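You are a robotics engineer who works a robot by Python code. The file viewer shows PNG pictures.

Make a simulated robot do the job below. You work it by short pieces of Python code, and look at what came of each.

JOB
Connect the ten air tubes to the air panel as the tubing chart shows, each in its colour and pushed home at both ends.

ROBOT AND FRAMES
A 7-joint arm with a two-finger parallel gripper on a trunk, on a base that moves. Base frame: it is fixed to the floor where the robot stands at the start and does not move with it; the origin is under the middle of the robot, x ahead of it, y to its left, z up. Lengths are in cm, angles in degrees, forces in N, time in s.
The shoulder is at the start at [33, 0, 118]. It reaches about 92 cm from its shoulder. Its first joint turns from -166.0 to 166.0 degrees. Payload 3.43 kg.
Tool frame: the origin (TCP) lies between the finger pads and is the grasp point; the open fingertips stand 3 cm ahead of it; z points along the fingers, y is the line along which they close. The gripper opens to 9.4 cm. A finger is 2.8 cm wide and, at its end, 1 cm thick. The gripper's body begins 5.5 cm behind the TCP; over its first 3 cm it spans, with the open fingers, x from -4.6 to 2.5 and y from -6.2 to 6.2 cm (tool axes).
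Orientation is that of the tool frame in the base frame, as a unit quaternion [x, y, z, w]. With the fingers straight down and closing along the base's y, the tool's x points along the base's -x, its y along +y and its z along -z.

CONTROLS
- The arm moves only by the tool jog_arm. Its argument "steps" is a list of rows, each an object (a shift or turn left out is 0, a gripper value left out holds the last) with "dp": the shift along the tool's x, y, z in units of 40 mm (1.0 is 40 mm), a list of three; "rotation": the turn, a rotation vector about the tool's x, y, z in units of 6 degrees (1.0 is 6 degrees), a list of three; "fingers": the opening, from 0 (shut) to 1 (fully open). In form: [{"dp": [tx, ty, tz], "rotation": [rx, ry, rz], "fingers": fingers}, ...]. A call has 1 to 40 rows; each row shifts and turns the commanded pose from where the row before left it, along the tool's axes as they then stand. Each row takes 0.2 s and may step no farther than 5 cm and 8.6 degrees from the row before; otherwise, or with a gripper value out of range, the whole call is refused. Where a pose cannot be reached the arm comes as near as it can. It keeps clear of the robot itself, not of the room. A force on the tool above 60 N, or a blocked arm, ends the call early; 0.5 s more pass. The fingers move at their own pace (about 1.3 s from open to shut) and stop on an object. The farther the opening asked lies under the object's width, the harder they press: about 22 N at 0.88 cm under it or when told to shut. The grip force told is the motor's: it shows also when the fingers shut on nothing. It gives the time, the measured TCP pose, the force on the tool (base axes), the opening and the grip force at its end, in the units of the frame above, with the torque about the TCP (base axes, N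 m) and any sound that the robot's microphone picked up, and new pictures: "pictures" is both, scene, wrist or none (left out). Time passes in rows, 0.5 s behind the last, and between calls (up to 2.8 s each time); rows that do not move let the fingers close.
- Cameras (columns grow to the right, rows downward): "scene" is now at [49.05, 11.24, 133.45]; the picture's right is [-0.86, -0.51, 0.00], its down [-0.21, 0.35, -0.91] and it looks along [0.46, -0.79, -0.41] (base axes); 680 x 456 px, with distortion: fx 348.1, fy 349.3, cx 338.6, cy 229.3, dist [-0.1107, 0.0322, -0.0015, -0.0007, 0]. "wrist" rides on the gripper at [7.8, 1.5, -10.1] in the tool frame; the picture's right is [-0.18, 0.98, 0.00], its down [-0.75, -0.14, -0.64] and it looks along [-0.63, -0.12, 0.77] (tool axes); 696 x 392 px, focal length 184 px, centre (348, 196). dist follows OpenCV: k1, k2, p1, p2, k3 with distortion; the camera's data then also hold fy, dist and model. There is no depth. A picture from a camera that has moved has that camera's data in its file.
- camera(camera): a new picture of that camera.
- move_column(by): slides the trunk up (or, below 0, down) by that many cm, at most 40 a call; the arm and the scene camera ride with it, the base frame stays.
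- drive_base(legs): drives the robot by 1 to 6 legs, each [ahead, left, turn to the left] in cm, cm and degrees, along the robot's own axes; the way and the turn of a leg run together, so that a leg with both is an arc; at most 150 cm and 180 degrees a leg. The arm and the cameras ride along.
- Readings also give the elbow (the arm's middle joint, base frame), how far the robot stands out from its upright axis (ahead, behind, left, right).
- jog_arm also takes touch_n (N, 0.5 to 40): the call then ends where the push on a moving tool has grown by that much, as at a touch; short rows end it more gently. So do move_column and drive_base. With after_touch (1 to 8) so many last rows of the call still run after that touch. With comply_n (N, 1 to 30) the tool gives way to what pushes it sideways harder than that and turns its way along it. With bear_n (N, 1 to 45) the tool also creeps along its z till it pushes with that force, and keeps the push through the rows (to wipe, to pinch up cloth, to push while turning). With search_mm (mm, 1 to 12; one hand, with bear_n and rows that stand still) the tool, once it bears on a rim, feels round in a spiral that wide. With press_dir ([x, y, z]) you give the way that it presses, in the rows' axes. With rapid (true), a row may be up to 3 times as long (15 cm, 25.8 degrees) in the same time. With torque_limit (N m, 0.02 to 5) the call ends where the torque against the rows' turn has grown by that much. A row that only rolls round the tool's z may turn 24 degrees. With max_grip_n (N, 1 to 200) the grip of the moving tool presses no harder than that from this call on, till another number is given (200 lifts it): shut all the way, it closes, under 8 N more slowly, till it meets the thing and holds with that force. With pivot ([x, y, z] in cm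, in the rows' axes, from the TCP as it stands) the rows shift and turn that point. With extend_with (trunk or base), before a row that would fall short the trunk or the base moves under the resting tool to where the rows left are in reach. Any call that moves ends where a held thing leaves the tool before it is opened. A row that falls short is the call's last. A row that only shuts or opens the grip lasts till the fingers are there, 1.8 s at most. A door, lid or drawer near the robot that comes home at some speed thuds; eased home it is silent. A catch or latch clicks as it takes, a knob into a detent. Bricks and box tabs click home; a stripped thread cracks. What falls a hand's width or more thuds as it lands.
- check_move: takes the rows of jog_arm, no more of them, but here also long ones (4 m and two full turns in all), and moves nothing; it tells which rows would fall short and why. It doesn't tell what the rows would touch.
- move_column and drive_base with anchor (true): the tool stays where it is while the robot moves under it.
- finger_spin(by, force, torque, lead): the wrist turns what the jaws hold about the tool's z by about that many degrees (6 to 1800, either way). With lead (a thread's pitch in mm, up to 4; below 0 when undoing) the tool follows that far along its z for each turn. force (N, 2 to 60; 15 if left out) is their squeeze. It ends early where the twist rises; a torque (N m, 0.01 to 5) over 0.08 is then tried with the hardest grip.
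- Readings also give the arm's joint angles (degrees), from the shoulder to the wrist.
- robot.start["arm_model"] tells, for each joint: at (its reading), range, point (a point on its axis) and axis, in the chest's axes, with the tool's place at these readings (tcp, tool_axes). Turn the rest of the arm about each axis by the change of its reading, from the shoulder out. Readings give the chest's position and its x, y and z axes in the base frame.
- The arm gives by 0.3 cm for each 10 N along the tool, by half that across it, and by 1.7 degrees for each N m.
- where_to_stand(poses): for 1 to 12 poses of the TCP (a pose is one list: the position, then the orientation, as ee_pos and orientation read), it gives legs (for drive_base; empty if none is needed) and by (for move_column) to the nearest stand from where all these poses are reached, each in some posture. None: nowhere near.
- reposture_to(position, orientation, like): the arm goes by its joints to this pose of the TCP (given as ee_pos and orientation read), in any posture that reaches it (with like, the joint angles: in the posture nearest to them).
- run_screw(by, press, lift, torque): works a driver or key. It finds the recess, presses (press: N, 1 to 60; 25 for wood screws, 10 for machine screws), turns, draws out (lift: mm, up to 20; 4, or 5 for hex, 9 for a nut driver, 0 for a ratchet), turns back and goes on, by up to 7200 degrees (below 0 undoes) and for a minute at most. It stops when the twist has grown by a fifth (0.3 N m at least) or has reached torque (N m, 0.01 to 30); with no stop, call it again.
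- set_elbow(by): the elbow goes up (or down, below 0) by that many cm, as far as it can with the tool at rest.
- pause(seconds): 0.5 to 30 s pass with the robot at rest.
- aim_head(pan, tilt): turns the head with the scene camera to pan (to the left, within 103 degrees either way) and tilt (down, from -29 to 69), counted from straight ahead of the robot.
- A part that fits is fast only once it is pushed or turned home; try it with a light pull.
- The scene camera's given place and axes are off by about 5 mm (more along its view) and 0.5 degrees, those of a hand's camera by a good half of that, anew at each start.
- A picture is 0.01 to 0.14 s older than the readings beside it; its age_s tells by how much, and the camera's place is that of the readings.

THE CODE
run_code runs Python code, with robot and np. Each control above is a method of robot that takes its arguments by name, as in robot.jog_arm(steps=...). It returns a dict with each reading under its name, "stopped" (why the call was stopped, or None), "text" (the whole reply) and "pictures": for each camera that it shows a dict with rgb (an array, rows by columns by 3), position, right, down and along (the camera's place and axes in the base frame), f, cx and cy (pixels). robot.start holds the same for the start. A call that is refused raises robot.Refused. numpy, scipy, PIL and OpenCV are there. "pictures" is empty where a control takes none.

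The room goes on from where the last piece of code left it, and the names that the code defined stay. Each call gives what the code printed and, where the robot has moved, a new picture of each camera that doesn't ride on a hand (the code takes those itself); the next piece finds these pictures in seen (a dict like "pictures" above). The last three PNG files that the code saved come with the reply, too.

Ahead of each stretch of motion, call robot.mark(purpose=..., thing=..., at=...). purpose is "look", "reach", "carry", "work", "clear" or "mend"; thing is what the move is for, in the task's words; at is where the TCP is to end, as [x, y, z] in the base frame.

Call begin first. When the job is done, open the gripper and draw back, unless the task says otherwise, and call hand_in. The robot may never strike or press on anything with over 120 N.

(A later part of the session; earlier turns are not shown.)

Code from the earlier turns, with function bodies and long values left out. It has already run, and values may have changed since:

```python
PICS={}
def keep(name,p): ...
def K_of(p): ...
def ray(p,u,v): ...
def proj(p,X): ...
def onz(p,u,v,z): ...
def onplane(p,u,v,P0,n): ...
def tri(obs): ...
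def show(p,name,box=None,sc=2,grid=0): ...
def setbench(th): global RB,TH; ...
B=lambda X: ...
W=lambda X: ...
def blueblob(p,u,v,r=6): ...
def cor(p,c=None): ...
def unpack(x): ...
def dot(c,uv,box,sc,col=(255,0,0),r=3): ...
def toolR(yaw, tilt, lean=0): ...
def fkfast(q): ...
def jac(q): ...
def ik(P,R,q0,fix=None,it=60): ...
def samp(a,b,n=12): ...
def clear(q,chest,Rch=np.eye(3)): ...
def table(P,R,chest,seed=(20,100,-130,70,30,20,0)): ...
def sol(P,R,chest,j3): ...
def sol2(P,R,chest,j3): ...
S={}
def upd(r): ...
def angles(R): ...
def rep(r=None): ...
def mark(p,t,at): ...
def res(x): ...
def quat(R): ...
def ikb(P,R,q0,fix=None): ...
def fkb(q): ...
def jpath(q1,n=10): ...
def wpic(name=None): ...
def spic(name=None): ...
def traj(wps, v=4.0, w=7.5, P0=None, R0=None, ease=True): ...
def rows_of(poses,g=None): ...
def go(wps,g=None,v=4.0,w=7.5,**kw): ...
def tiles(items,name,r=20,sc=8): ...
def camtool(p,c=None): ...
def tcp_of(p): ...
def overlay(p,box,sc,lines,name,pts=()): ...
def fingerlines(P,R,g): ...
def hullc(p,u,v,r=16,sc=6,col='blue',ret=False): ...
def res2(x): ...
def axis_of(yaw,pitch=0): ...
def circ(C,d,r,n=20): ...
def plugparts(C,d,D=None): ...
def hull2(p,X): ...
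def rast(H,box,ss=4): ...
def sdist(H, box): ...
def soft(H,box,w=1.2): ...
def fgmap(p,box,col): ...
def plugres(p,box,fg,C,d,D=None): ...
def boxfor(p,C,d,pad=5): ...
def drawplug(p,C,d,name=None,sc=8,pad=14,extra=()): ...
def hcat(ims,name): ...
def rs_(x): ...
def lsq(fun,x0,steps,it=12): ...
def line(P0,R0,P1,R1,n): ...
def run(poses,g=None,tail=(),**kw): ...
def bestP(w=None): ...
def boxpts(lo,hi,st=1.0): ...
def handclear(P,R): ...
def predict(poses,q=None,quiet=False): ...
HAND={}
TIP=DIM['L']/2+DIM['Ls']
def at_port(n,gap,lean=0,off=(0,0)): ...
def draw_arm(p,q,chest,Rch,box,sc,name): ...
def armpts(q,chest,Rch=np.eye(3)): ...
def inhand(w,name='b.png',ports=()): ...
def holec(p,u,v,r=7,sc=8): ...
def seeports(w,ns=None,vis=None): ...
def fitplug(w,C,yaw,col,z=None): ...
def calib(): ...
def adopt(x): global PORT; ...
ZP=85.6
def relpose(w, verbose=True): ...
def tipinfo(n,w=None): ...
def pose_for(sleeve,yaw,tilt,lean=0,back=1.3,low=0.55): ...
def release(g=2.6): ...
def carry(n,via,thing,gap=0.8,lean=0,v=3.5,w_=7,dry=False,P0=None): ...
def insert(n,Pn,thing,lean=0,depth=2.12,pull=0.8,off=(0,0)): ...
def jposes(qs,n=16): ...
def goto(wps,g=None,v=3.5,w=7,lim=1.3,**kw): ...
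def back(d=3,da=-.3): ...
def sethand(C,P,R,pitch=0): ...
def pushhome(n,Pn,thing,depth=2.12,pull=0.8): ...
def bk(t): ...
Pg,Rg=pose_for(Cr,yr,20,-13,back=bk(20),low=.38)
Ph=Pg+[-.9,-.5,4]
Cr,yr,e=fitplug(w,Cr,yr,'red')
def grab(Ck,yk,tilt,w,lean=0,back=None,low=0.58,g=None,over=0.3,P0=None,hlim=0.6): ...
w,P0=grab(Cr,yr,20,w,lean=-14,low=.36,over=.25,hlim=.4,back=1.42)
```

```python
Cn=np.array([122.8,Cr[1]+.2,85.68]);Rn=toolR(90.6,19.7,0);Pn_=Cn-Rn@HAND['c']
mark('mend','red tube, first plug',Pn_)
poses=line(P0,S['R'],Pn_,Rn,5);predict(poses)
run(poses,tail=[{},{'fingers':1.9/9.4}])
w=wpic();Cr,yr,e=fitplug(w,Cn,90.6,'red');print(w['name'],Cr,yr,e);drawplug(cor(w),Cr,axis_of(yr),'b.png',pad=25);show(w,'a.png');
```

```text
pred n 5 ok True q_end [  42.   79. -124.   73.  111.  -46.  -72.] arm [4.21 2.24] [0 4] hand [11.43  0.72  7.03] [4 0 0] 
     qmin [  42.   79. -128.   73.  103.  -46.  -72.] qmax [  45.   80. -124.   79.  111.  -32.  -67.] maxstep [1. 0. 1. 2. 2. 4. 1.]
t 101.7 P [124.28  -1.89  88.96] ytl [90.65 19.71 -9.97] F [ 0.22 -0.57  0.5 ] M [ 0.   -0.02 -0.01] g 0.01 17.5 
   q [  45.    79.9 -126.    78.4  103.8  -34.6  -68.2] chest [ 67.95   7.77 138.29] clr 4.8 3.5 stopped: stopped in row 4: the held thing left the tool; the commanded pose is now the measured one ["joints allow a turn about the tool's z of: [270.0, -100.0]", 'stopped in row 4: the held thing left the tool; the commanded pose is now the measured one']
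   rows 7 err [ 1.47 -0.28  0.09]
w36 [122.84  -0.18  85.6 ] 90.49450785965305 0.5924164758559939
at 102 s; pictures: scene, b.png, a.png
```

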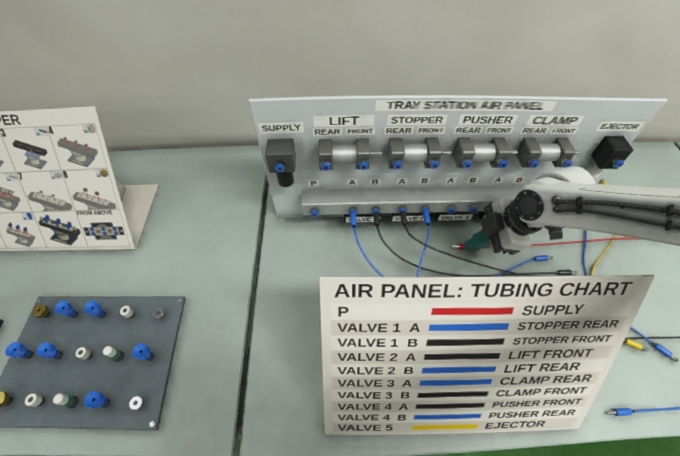

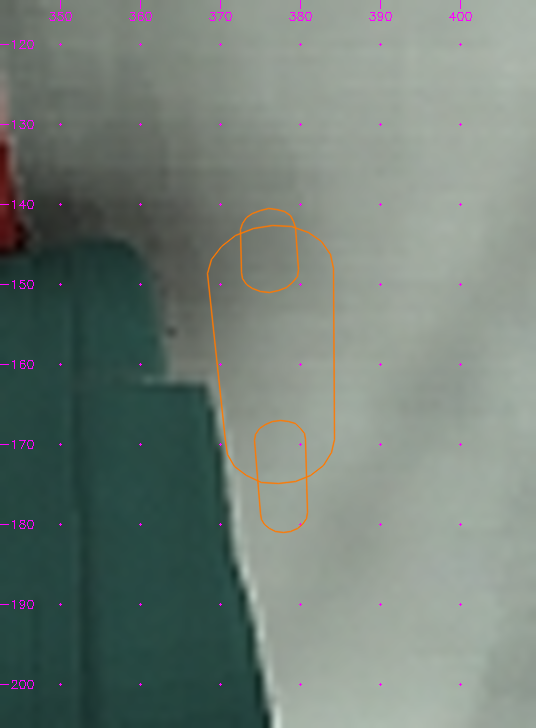

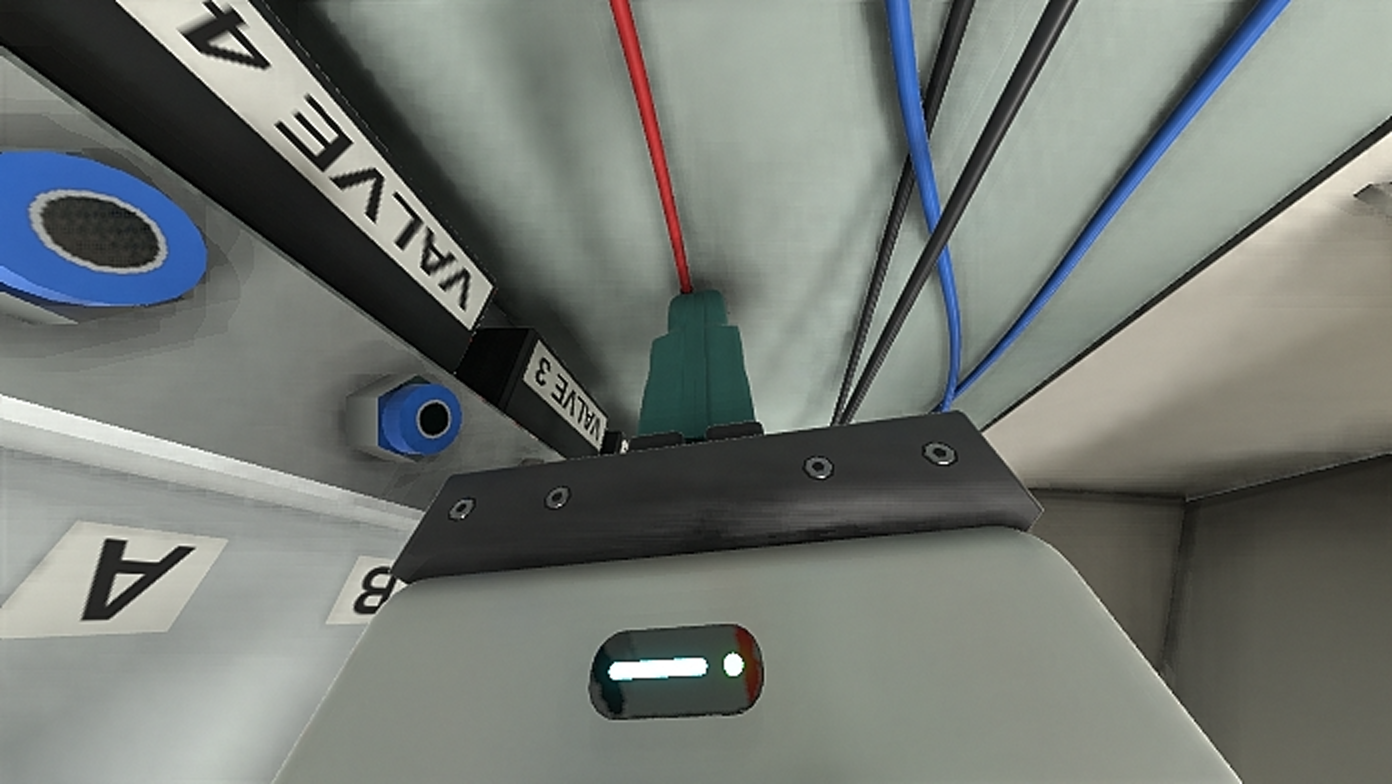

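```python
Ph=np.array([123.2,-1.8,91.5])
mark('mend','red tube, first plug',Ph)
go([(S['P']+[-.3,0,1.2],toolR(90.6,20,-7)),(Ph,toolR(90.6,20,0))],g=5.6,v=1.5,w=4)
w=wpic();show(w,'a.png')
Cr,yr,e=fitplug(w,[125.1,0,85.6],90.6,'red');print(w['name'],Cr,yr,e,S['g']);drawplug(cor(w),Cr,axis_of(yr),'b.png',pad=25);
```

```text
t 103.0 P [123.07  -1.79  91.5 ] ytl [90.55 19.95  0.18] F [-1.07  1.21 -1.1 ] M [ 0.   -0.01  0.01] g 5.57 0.1 
   q [  43.9   81.4 -121.7   76.   111.2  -48.3  -70.1] chest [ 67.95   7.75 138.3 ] clr 8.1 2.0 stopped: None ["joints allow a turn about the tool's z of: [260.0, -100.0]"]
   rows 4 err [-0.13  0.01  0.  ] 0.20 deg
w37 [125.41  -0.07  85.6 ] 86.73773608928771 0.1355482640754157 5.57
at 103 s; pictures: scene, a.png, b.png
```

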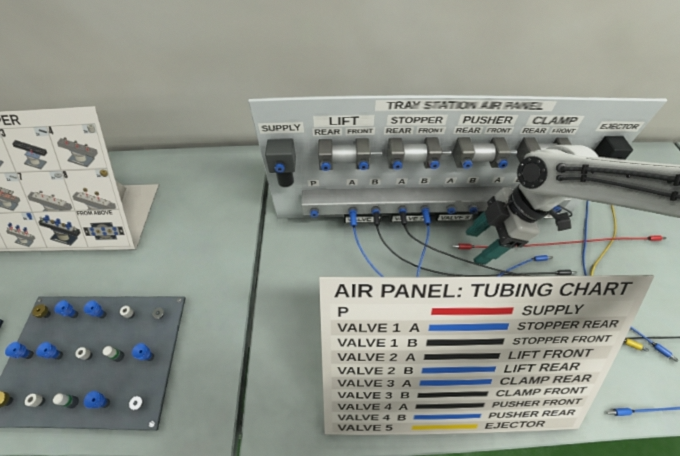

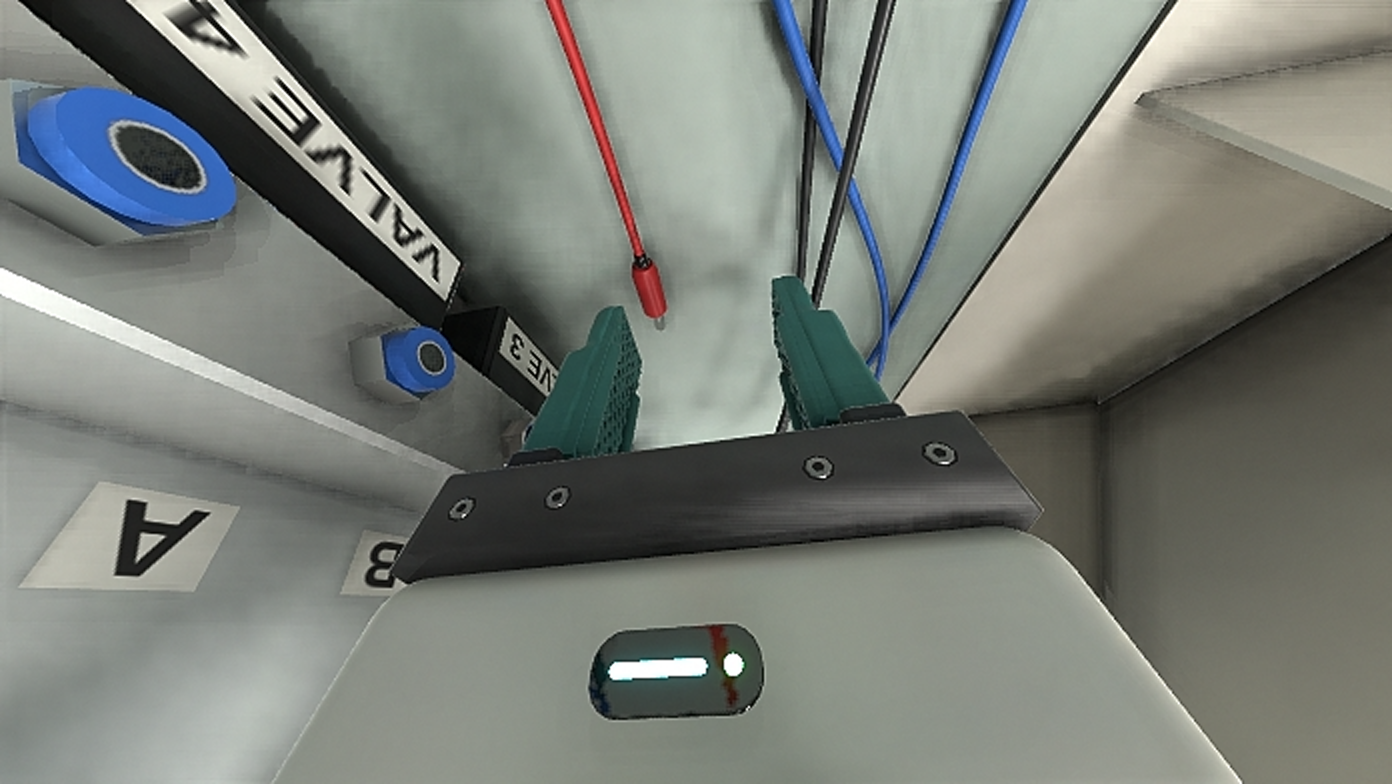

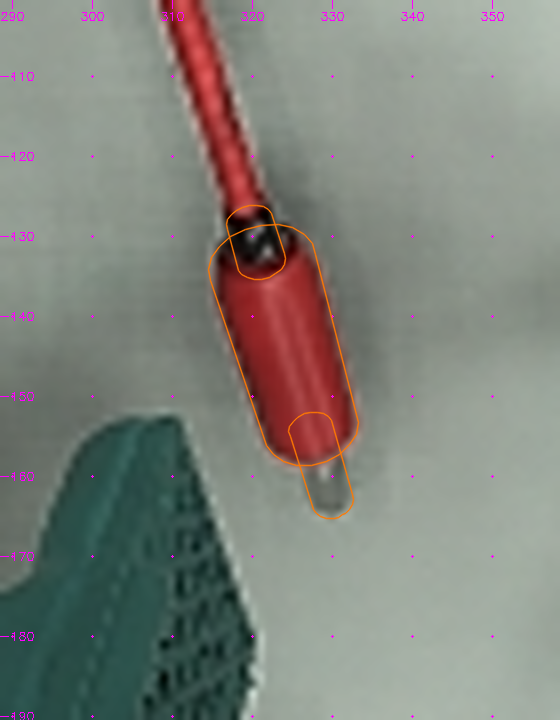

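```python
print([B(onz(cor(w),*uv,85.3)) for uv in [(402,120),(401,138),(417,80),(425,95)]])
Cn=np.array([123.45,Cr[1]-.03,85.6])
w,P0=grab(Cn,90,20,w,g=6.0,hlim=.4)
```

```text
[array([118.27,  -0.95,  85.3 ]), array([118.19,   1.11,  85.3 ]), array([117.49,  -4.14,  85.3 ]), array([116.7 ,  -2.86,  85.3 ])]
  pred n 12 ok True q_end [  41.   77. -122.   70.  111.  -47.  -72.] arm [5.15 1.58] [11  8] hand [11.8   0.61  7.37] [11  9 11] 
     qmin [  41.   77. -122.   70.  111.  -48.  -72.] qmax [  44.   81. -122.   75.  111.  -47.  -70.] maxstep [0. 1. 0. 1. 0. 0. 0.]
t 107.1 P [123.52  -1.47  88.35] ytl [90.1  20.06  0.02] F [-0.27  1.78  0.4 ] M [-0.02  0.02  0.03] g 1.01 21.9 
   q [  41.6   77.3 -121.6   70.2  110.8  -47.6  -72.3] chest [ 67.95   7.76 138.25] clr 5.5 1.6 stopped: None ['mean force: [-0.04, 0.22, 0.98]', "joints allow a turn about the tool's z of: [260.0, -100.0]", 'a touch in row 12; it went on from row 13']
   grasp P [123.55  -1.41  88.38] aim [123.45  -1.27  88.32]
   hand [-0.28  0.    3.06] tilt 20.1
at 107 s; pictures: scene, b.png
```

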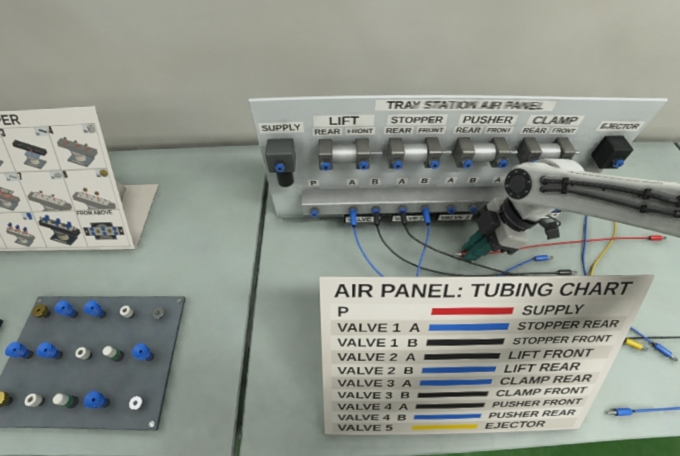

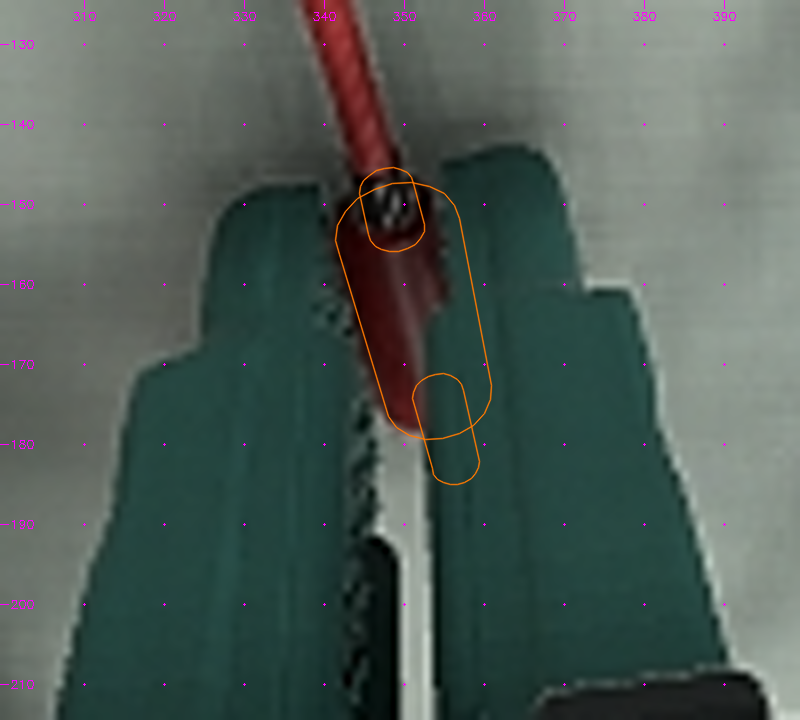

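```python
HAND['c']=HAND['c']-0.08*HAND['d'];t_=HAND['tilt']
via=[(P0+[-1.2,1,4.5],S['R']),(np.array([121.3,7,100]),toolR(80,t_)),(np.array([121.8,22,102]),toolR(50,t_)),(np.array([123.5,30.5,100]),toolR(12,t_))]
o=carry('P',via,'',dry=True);print([round(float(x[2][0]),1) for x in o])
Pn,w=carry('P',via,'red tube to P')
```

```text
pred n 18 ok True q_end [   8.   85. -126.   89.   59.  -54.   99.] arm [1.75 2.2 ] [17  0] hand [4.08 1.43 9.58] [12  0  0] 
     qmin [   8.   80. -136.   75.   59.  -54.  -69.] qmax [  45.  104. -122.  108.  111.  -23.   99.] maxstep [ 5.  5.  4.  8.  9.  6. 18.]
  pred n 1 ok True q_end [   7.   84. -126.   84.   62.  -53.   94.] arm [3.81 3.19] [0 0] hand [ 9.91  1.17 15.13] [0 0 0] 
     qmin [   7.   84. -126.   84.   62.  -53.   94.] qmax [   7.   84. -126.   84.   62.  -53.   94.] maxstep 
[7.1, 8.7, 9.7, 10.2, 10.0, 9.0, 8.0, 7.1, 6.5, 5.9, 5.5, 5.0, 4.5, 4.1, 3.6, 3.0, 2.0, 1.8]
  pred n 18 ok True q_end [   8.   85. -126.   89.   59.  -54.   99.] arm [1.75 2.2 ] [17  0] hand [4.08 1.43 9.58] [12  0  0] 
     qmin [   8.   80. -136.   75.   59.  -54.  -69.] qmax [  45.  104. -122.  108.  111.  -23.   99.] maxstep [ 5.  5.  4.  8.  9.  6. 18.]
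  pred n 1 ok True q_end [   7.   84. -126.   84.   62.  -53.   94.] arm [3.81 3.19] [0 0] hand [ 9.91  1.17 15.13] [0 0 0] 
     qmin [   7.   84. -126.   84.   62.  -53.   94.] qmax [   7.   84. -126.   84.   62.  -53.   94.] maxstep 
t 111.4 P [124.34  31.99  95.85] ytl [-0.36 20.05 -0.05] F [ 0.02 -0.1  -0.2 ] M [-0.02  0.02  0.01] g 1.01 22.2 
   q [  11.3   78.  -117.7   88.4   54.7  -61.8   93.4] chest [ 67.89   7.75 138.1 ] clr 1.7 5.4 stopped: None ["joints allow a turn about the tool's z of: [120.0, -280.0]"]
   rows 18 err [0.14 0.38 0.07] 0.37 deg
   relpose ['STOP_F', 'PUSH_R', '3A', '3B', '4A', '4B'] [-0.1  -0.01 -0.03  0.11 -0.08  0.05] rms 0.07
   tip-port cam [-0.71  0.16  0.04] read [-0.69  0.26  0.04] w39
at 112 s; pictures: scene, a.png, b.png
```

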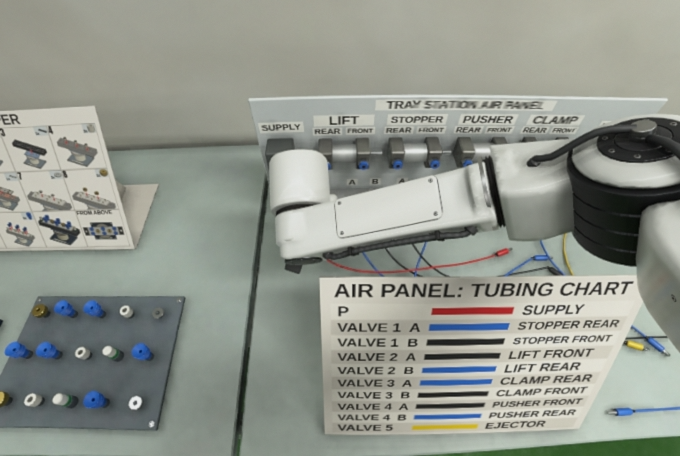

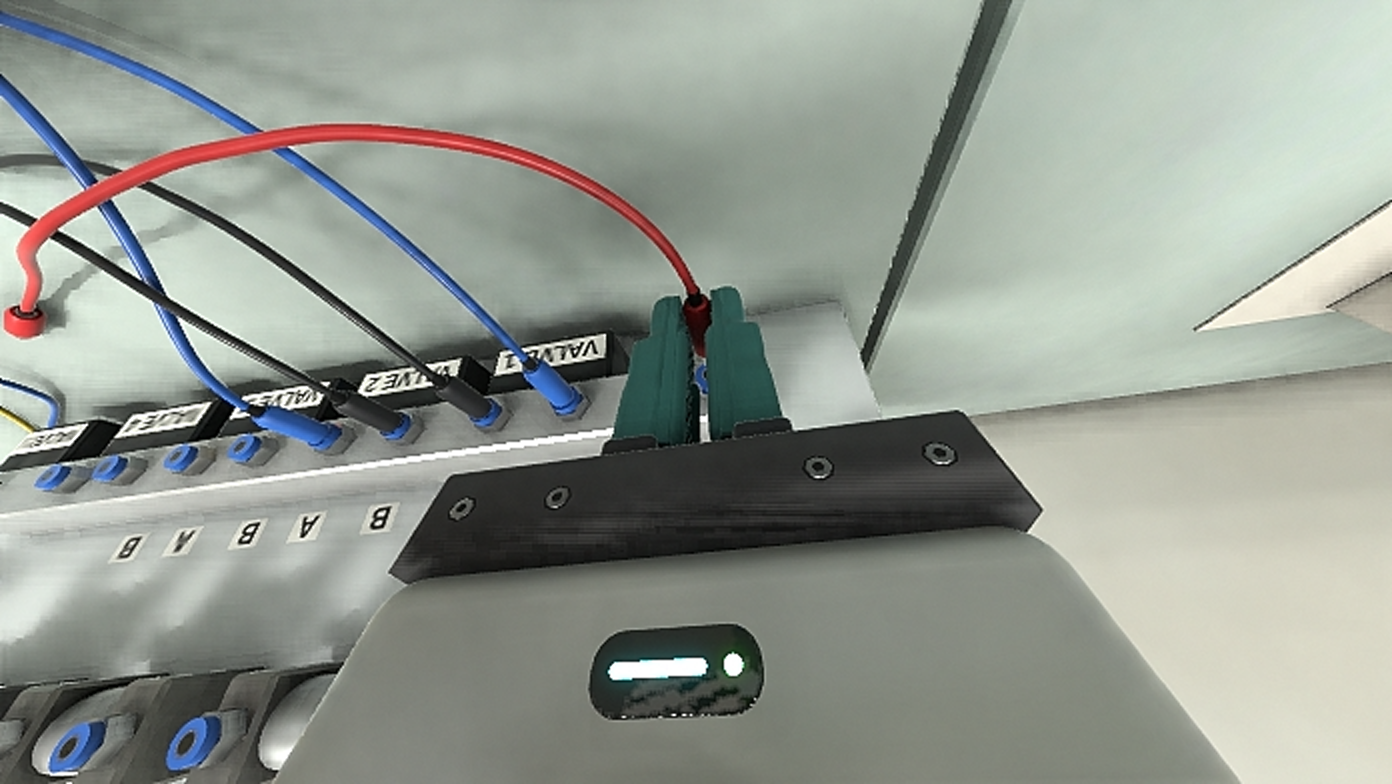

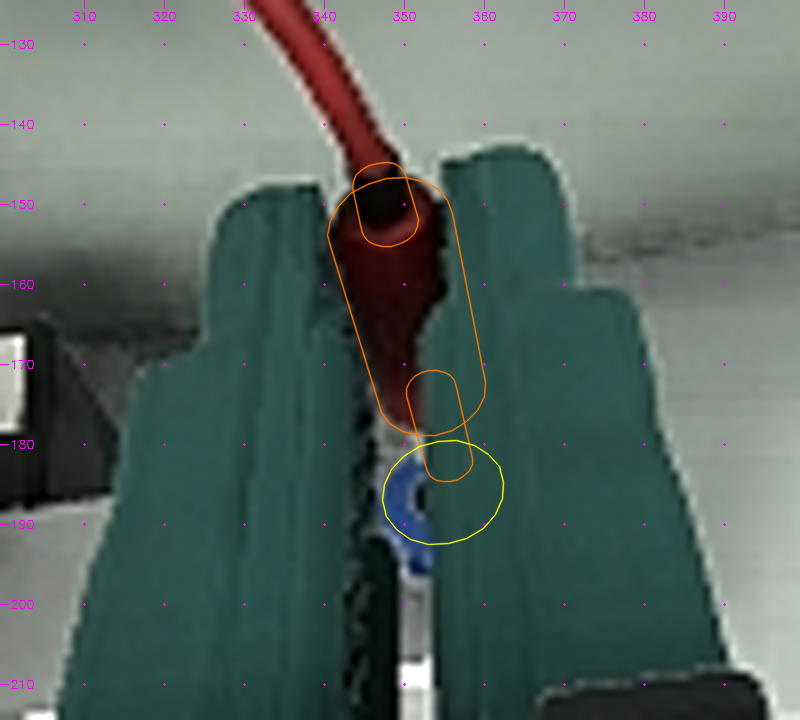

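```python
Pn,w,ok=insert('P',Pn+[0,.03,0],'red tube into P')
s=spic();show(s,'a.png',(300,160,680,400),4,20)
```

```text
t 115.3 P [126.62  31.68  95.67] ytl [ 0.25 20.02  0.07] F [ 4.05  0.65 -2.5 ] M [ 0.05  0.02 -0.01] g 1.01 21.7 
   q [  10.    78.1 -117.2   83.4   57.1  -59.6   89. ] chest [ 67.86   7.74 138.06] clr 3.6 3.2 stopped: None ["joints allow a turn about the tool's z of: [120.0, -270.0]", 'heard: snap']
   rows 17 err [ 0.3   0.07 -0.11]
   relpose ['3A', '3B', '4A'] [ 0.05 -0.02 -0.06  0.08  0.01  0.08] rms 0.11
   tip-port cam [ 1.6  -0.04 -0.11] read [ 1.55  0.05 -0.07] w40
   INSERT P ok depth 1.60 pull 4.1
at 115 s; pictures: scene, b.png, a.png
```

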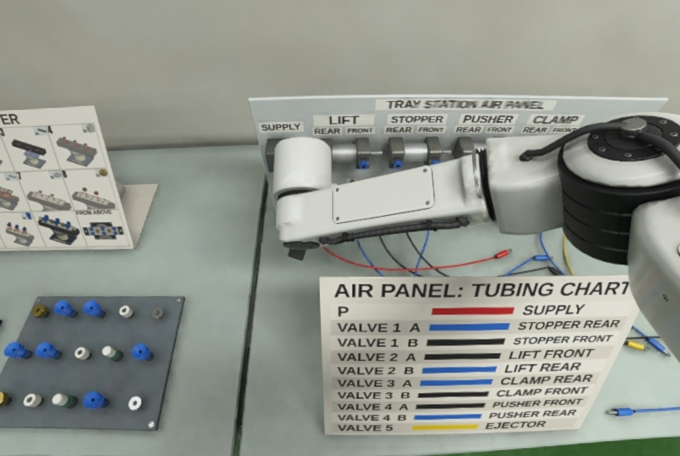

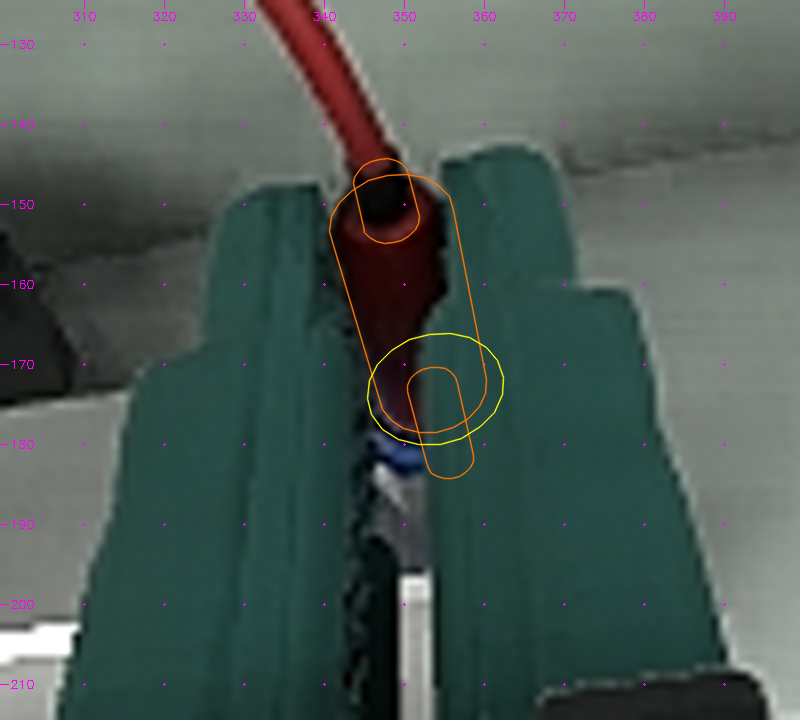

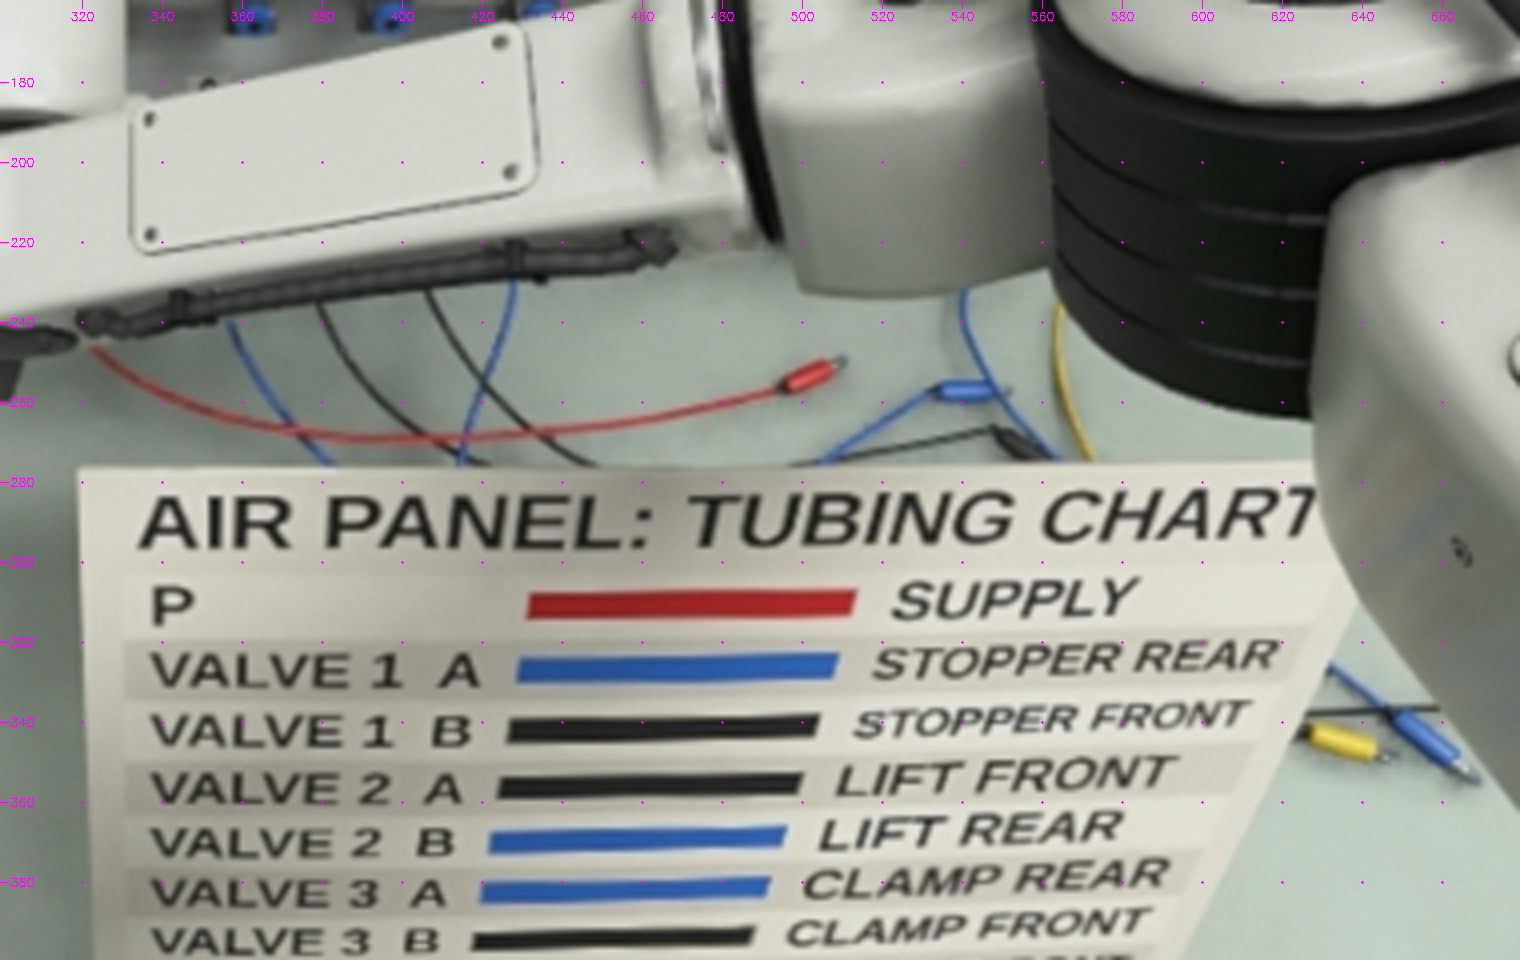

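```python
def from_px(p,tip,rear,z=None):
    c=cor(p);z=ZP if z is None else z;t=B(onz(c,*tip,z));r_=B(onz(c,*rear,z));d=(t-r_)/np.linalg.norm(t-r_)
    C=(t-d*TIP+r_+d*1.55)/2;yaw=float(np.degrees(np.arctan2(d[1],d[0])));print('   plug',C,'yaw %.0f len %.1f'%(yaw,np.linalg.norm(t-r_)));return C,yaw
Cr,yr=from_px(s,(511,249),(495,256.3))
Cr,yr,e=fitplug(s,Cr,yr,'red');print(Cr,yr,e)
Pg,Rg=pose_for(Cr,yr,5,back=bk(5));Ph=Pg+[-.3,0,4]
wps=[back(3.5),(np.array([123.5,24,102]),toolR(-8,14)),(np.array([122.2,3,101]),toolR(-45,7)),(Ph,Rg)]
o=predict(traj(wps,4.2,7.5));predict([0,(Pg,Rg)],o[-1][1]);print([round(float(x[2][0]),1) for x in o])
```

```text
plug [122.99  -7.55  85.6 ] yaw -68 len 4.4
[122.91  -7.62  85.6 ] -70.34166929002573 0.09086529739773312
  pred n 13 ok True q_end [  49.   76. -116.   85.   72.  -65.  114.] arm [3.74 3.24] [12 12] hand [ 4.38  1.27 12.43] [ 3  0 12] 
     qmin [  11.   76. -116.   85.   58.  -70.   91.] qmax [  49.   85. -113.  104.   73.  -62.  114.] maxstep [5. 3. 2. 6. 4. 4. 3.]
  pred n 1 ok True q_end [  47.   72. -118.   79.   70.  -62.  112.] arm [1.25 2.97] [0 0] hand [10.83  1.2   8.43] [0 0 0] 
     qmin [  47.   72. -118.   79.   70.  -62.  112.] qmax [  47.   72. -118.   79.   70.  -62.  112.] maxstep 
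[3.9, 5.0, 6.5, 7.2, 7.5, 7.9, 8.3, 8.7, 9.1, 8.4, 6.8, 4.8, 3.7]
at 115 s; pictures: none, as the robot has not moved
```

```python
Pg,Rg=pose_for(Cr,yr,1,back=bk(1));Ph=Pg+[-.3,0,4]
mark('clear','red tube',back()[0]);release(2.6)
mark('reach','red tube, second plug',Pg)
goto([back(3.5),(np.array([123.5,24,102]),toolR(-8,14)),(np.array([122.2,3,101]),toolR(-45,5)),(Ph,Rg)],v=4.2,w=7.5)
r=upd(robot.set_elbow(by=7));rep()
w=wpic();Cr,yr,e=fitplug(w,Cr,yr,'red');print(w['name'],Cr,yr,e);show(w,'a.png');drawplug(cor(w),Cr,axis_of(yr),'b.png',pad=25);
```

```text
released g 2.62 F [-0.38  0.33 -0.2 ] []
  pred n 13 ok True q_end [  50.   76. -115.   83.   76.  -65.  109.] arm [3.79 2.77] [ 0 12] hand [ 4.41  1.38 12.53] [ 3  0 12] 
     qmin [  12.   76. -116.   83.   58.  -70.   91.] qmax [  50.   85. -112.  103.   76.  -62.  109.] maxstep [5. 3. 2. 6. 4. 4. 3.]
t 120.1 P [122.45  -7.53  92.18] ytl [-70.41   1.38  -0.01] F [ 0.33 -0.13  0.  ] M [ 0.03  0.03 -0.01] g 2.62 0.0 
   q [  49.9   76.2 -115.    83.6   76.4  -64.6  109.8] chest [ 67.95   7.76 137.97] clr 4.4 2.8 stopped: None ["joints allow a turn about the tool's z of: [90.0, -280.0]"]
   rows 13 err [-0.07 -0.18  0.11] 0.39 deg
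t 121.2 P [122.61  -7.59  92.33] ytl [-70.41   1.3    0.07] F [0.51 0.01 0.1 ] M [ 0.04  0.01 -0.03] g 2.62 0.1 
   q [  42.5   87.9 -131.3   84.    90.8  -49.1  112.1] chest [ 67.94   7.67 138.05] clr 7.0 2.8 stopped: None []
w42 [122.91  -7.55  85.6 ] -68.83499264407753 0.15384214989444633
at 121 s; pictures: scene, a.png, b.png
```

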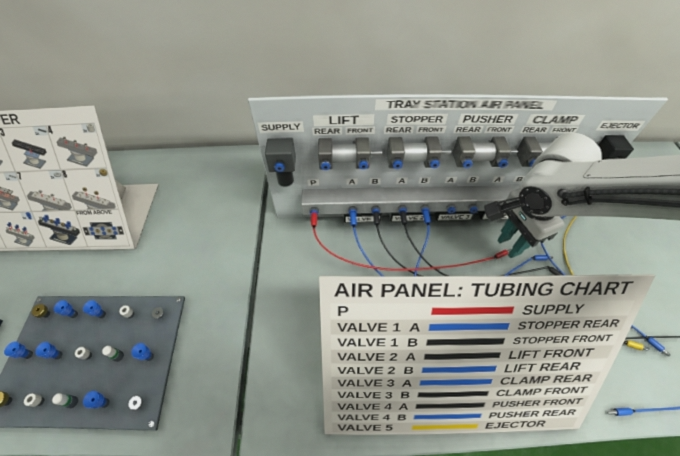

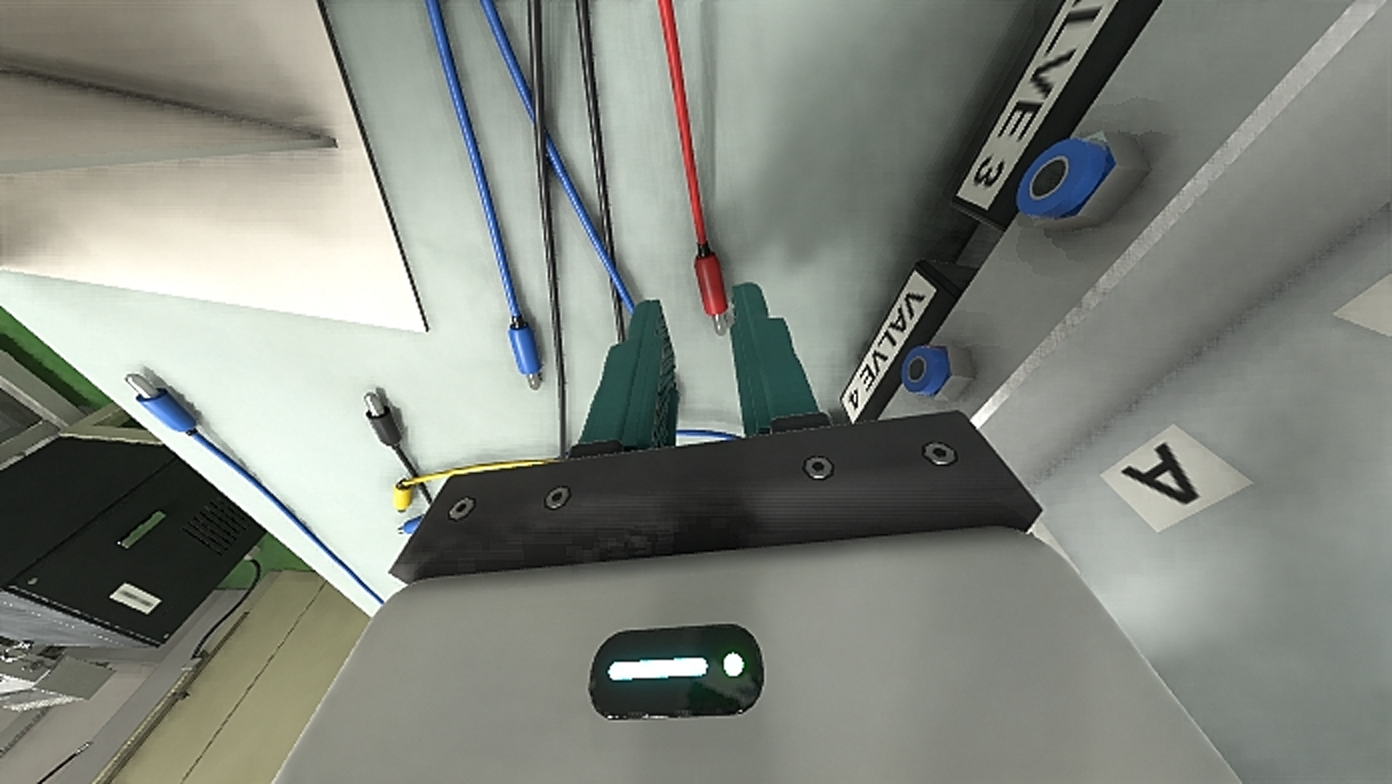

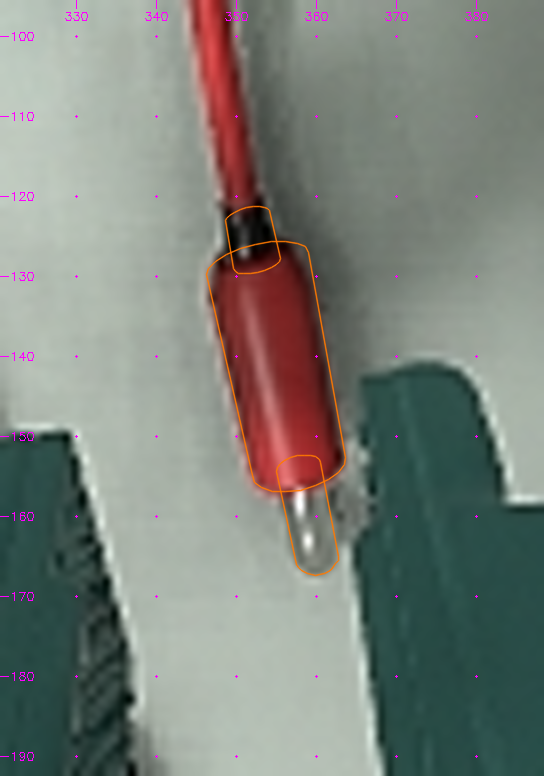

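```python
def fitplug3(pics,C,yaw,col,pitch=0,rest=True):
    ps=[cor(p) for p in pics];C=np.array(C,float)
    def cen(x):
        z=ZP+max(0,-np.sin(np.radians(x[3]))*1.31) if rest and x[3]<0 else (ZP+np.sin(np.radians(x[3]))*1.2 if rest else x[4])
        return np.array([x[0],x[1],z])
    x=np.array([C[0],C[1],yaw,pitch]+([] if rest else [C[2]]),float);st=[.05,.05,1.5,2.5]+([] if rest else [.08])
    for k in range(2):
        bx=[boxfor(p,cen(x),axis_of(x[2],x[3]),5) for p in ps];fg=[fgmap(p,b,col) for p,b in zip(ps,bx)]
        fun=lambda x:np.concatenate([plugres(p,b,g_,cen(x),axis_of(x[2],x[3])) for p,b,g_ in zip(ps,bx,fg)])
        x,e=lsq(fun,x,st,10)
    return cen(x),x[2],x[3],e
s=spic()
for pics in ([w,s],[w,PICS['s41']],[w,PICS['w40']]):
    for rest in (True,False):
        try: print([p['name'] for p in pics],rest,fitplug3(pics,Cr,yr,'red',-3,rest))
        except Exception as ex: print(ex)
C3,y3,p3,e=fitplug3([w,PICS['s41']],Cr,yr,'red',-3)
hcat([drawplug(cor(p),C3,axis_of(y3,p3),sc=12,pad=8) for p in (w,PICS['s41'],s)],'a.png')
```

```text
['w42', 's43'] True (array([122.9 ,  -7.53,  85.65]), np.float64(-68.93611311839943), np.float64(-2.140832214417318), 0.16356978644162573)
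['w42', 's43'] False (array([122.92,  -7.59,  85.52]), np.float64(-69.00944675384139), np.float64(-4.688113385384053), 0.16374203945344215)
['w42', 's41'] True (array([122.9 ,  -7.54,  85.64]), np.float64(-68.94397046203785), np.float64(-1.9518132332579183), 0.1431732391099713)
['w42', 's41'] False (array([122.91,  -7.58,  85.55]), np.float64(-68.94554796350175), np.float64(-2.7339645061240394), 0.1419907391903719)
negative dimensions are not allowed
negative dimensions are not allowed
at 121 s; pictures: a.png
```

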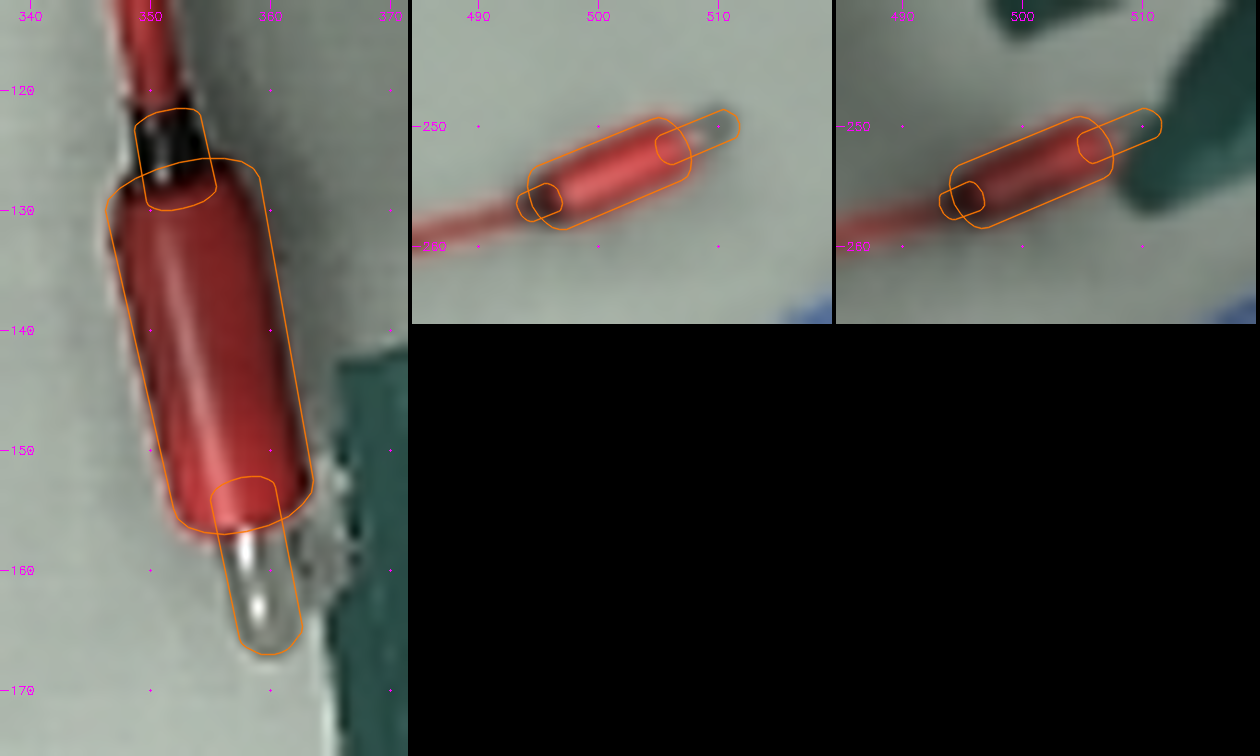

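```python
w,P0=grab(Cr,yr,1,w,g=2.2)
```

```text
pred n 14 ok True q_end [  40.   82. -132.   77.   90.  -47.  108.] arm [4.63 1.97] [13 13] hand [11.09  1.06  8.2 ] [13 13 13] 
     qmin [  40.   82. -132.   77.   90.  -49.  108.] qmax [  42.   87. -131.   83.   91.  -47.  112.] maxstep [0. 1. 0. 1. 0. 0. 1.]
t 125.2 P [122.67  -7.05  87.97] ytl [-68.87   0.48  -0.04] F [-0.44  1.13  1.4 ] M [ 0.04  0.01 -0.01] g 1.01 21.8 
   q [  43.    78.6 -126.3   76.8   85.1  -52.5  107.5] chest [ 67.78   7.68 138.35] clr 3.8 2.3 stopped: None ['mean force: [-0.6, 0.5, 1.34]', "joints allow a turn about the tool's z of: [90.0, -280.0]", 'a touch in row 12; it went on from row 15']
   grasp P [122.65  -7.11  88.07] aim [122.8   -7.29  88.04]
   hand [-0.48  0.    2.47] tilt 0.5
at 125 s; pictures: scene, b.png
```

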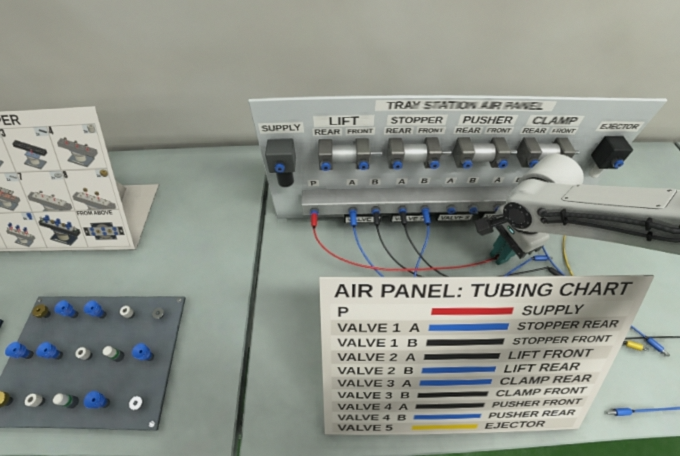

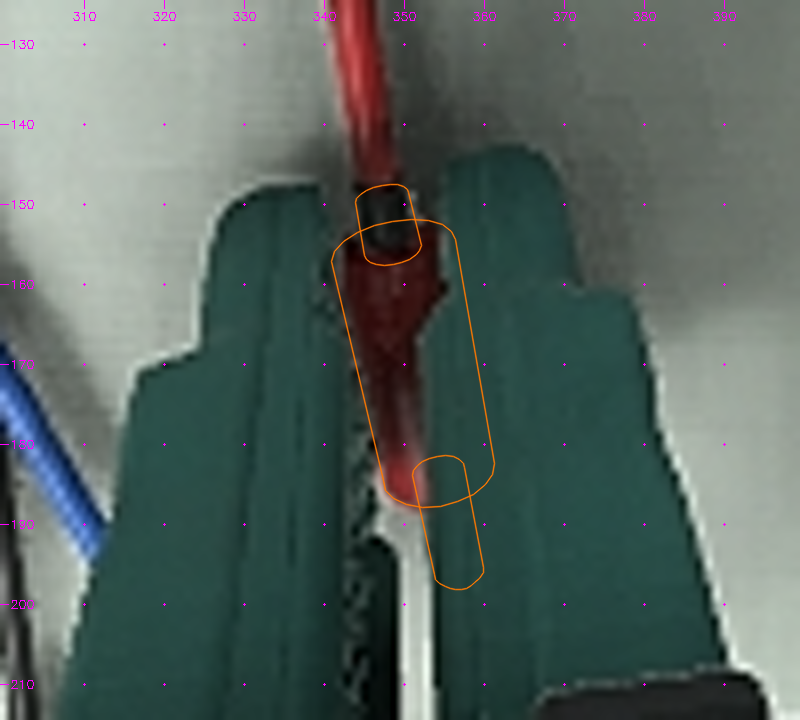

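```python
t_=HAND['tilt']
via=[(P0+[-1,1,5],S['R']),(np.array([120,4,102]),toolR(-45,t_)),(np.array([120.3,22,108]),toolR(-15,t_)),(np.array([122.3,35,108.8]),toolR(0,t_))]
Pn,w=carry('SUPPLY',via,'red tube to SUPPLY',v=3.8)
```

```text
pred n 16 ok True q_end [   1.   92. -109.   75.   97.  -72.   71.] arm [4.8  3.02] [0 0] hand [ 6.82  2.31 10.57] [6 1 0] 
     qmin [   1.   81. -126.   75.   85.  -72.   71.] qmax [  46.   97. -109.  106.   97.  -53.  112.] maxstep [6. 4. 2. 9. 1. 2. 6.]
  pred n 1 ok True q_end [  -2.   91. -108.   66.   98.  -73.   66.] arm [16.4   4.49] [0 0] hand [14.84  2.45 28.97] [0 0 0] 
     qmin [  -2.   91. -108.   66.   98.  -73.   66.] qmax [  -2.   91. -108.   66.   98.  -73.   66.] maxstep 
t 129.0 P [124.66  36.68 108.43] ytl [-0.05  0.49 -0.29] F [ 0.79 -0.35  0.2 ] M [ 0.01  0.02 -0.04] g 1.01 21.9 
   q [   1.3   91.2 -108.6   75.4   95.5  -72.4   72.4] chest [ 67.98   7.69 138.81] clr 17.1 6.6 stopped: None ["joints allow a turn about the tool's z of: [100.0, -240.0]"]
   rows 16 err [-0.27  0.07 -0.06] 0.30 deg
   relpose ['LIFT_R', 'LIFT_F', 'STOP_R', 'STOP_F'] [-0.04 -0.05  0.03 -0.07  0.    0.01] rms 0.07
   tip-port cam [-1.    0.04 -0.13] read [-1.02  0.07 -0.11] w45
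at 129 s; pictures: scene, a.png, b.png
```

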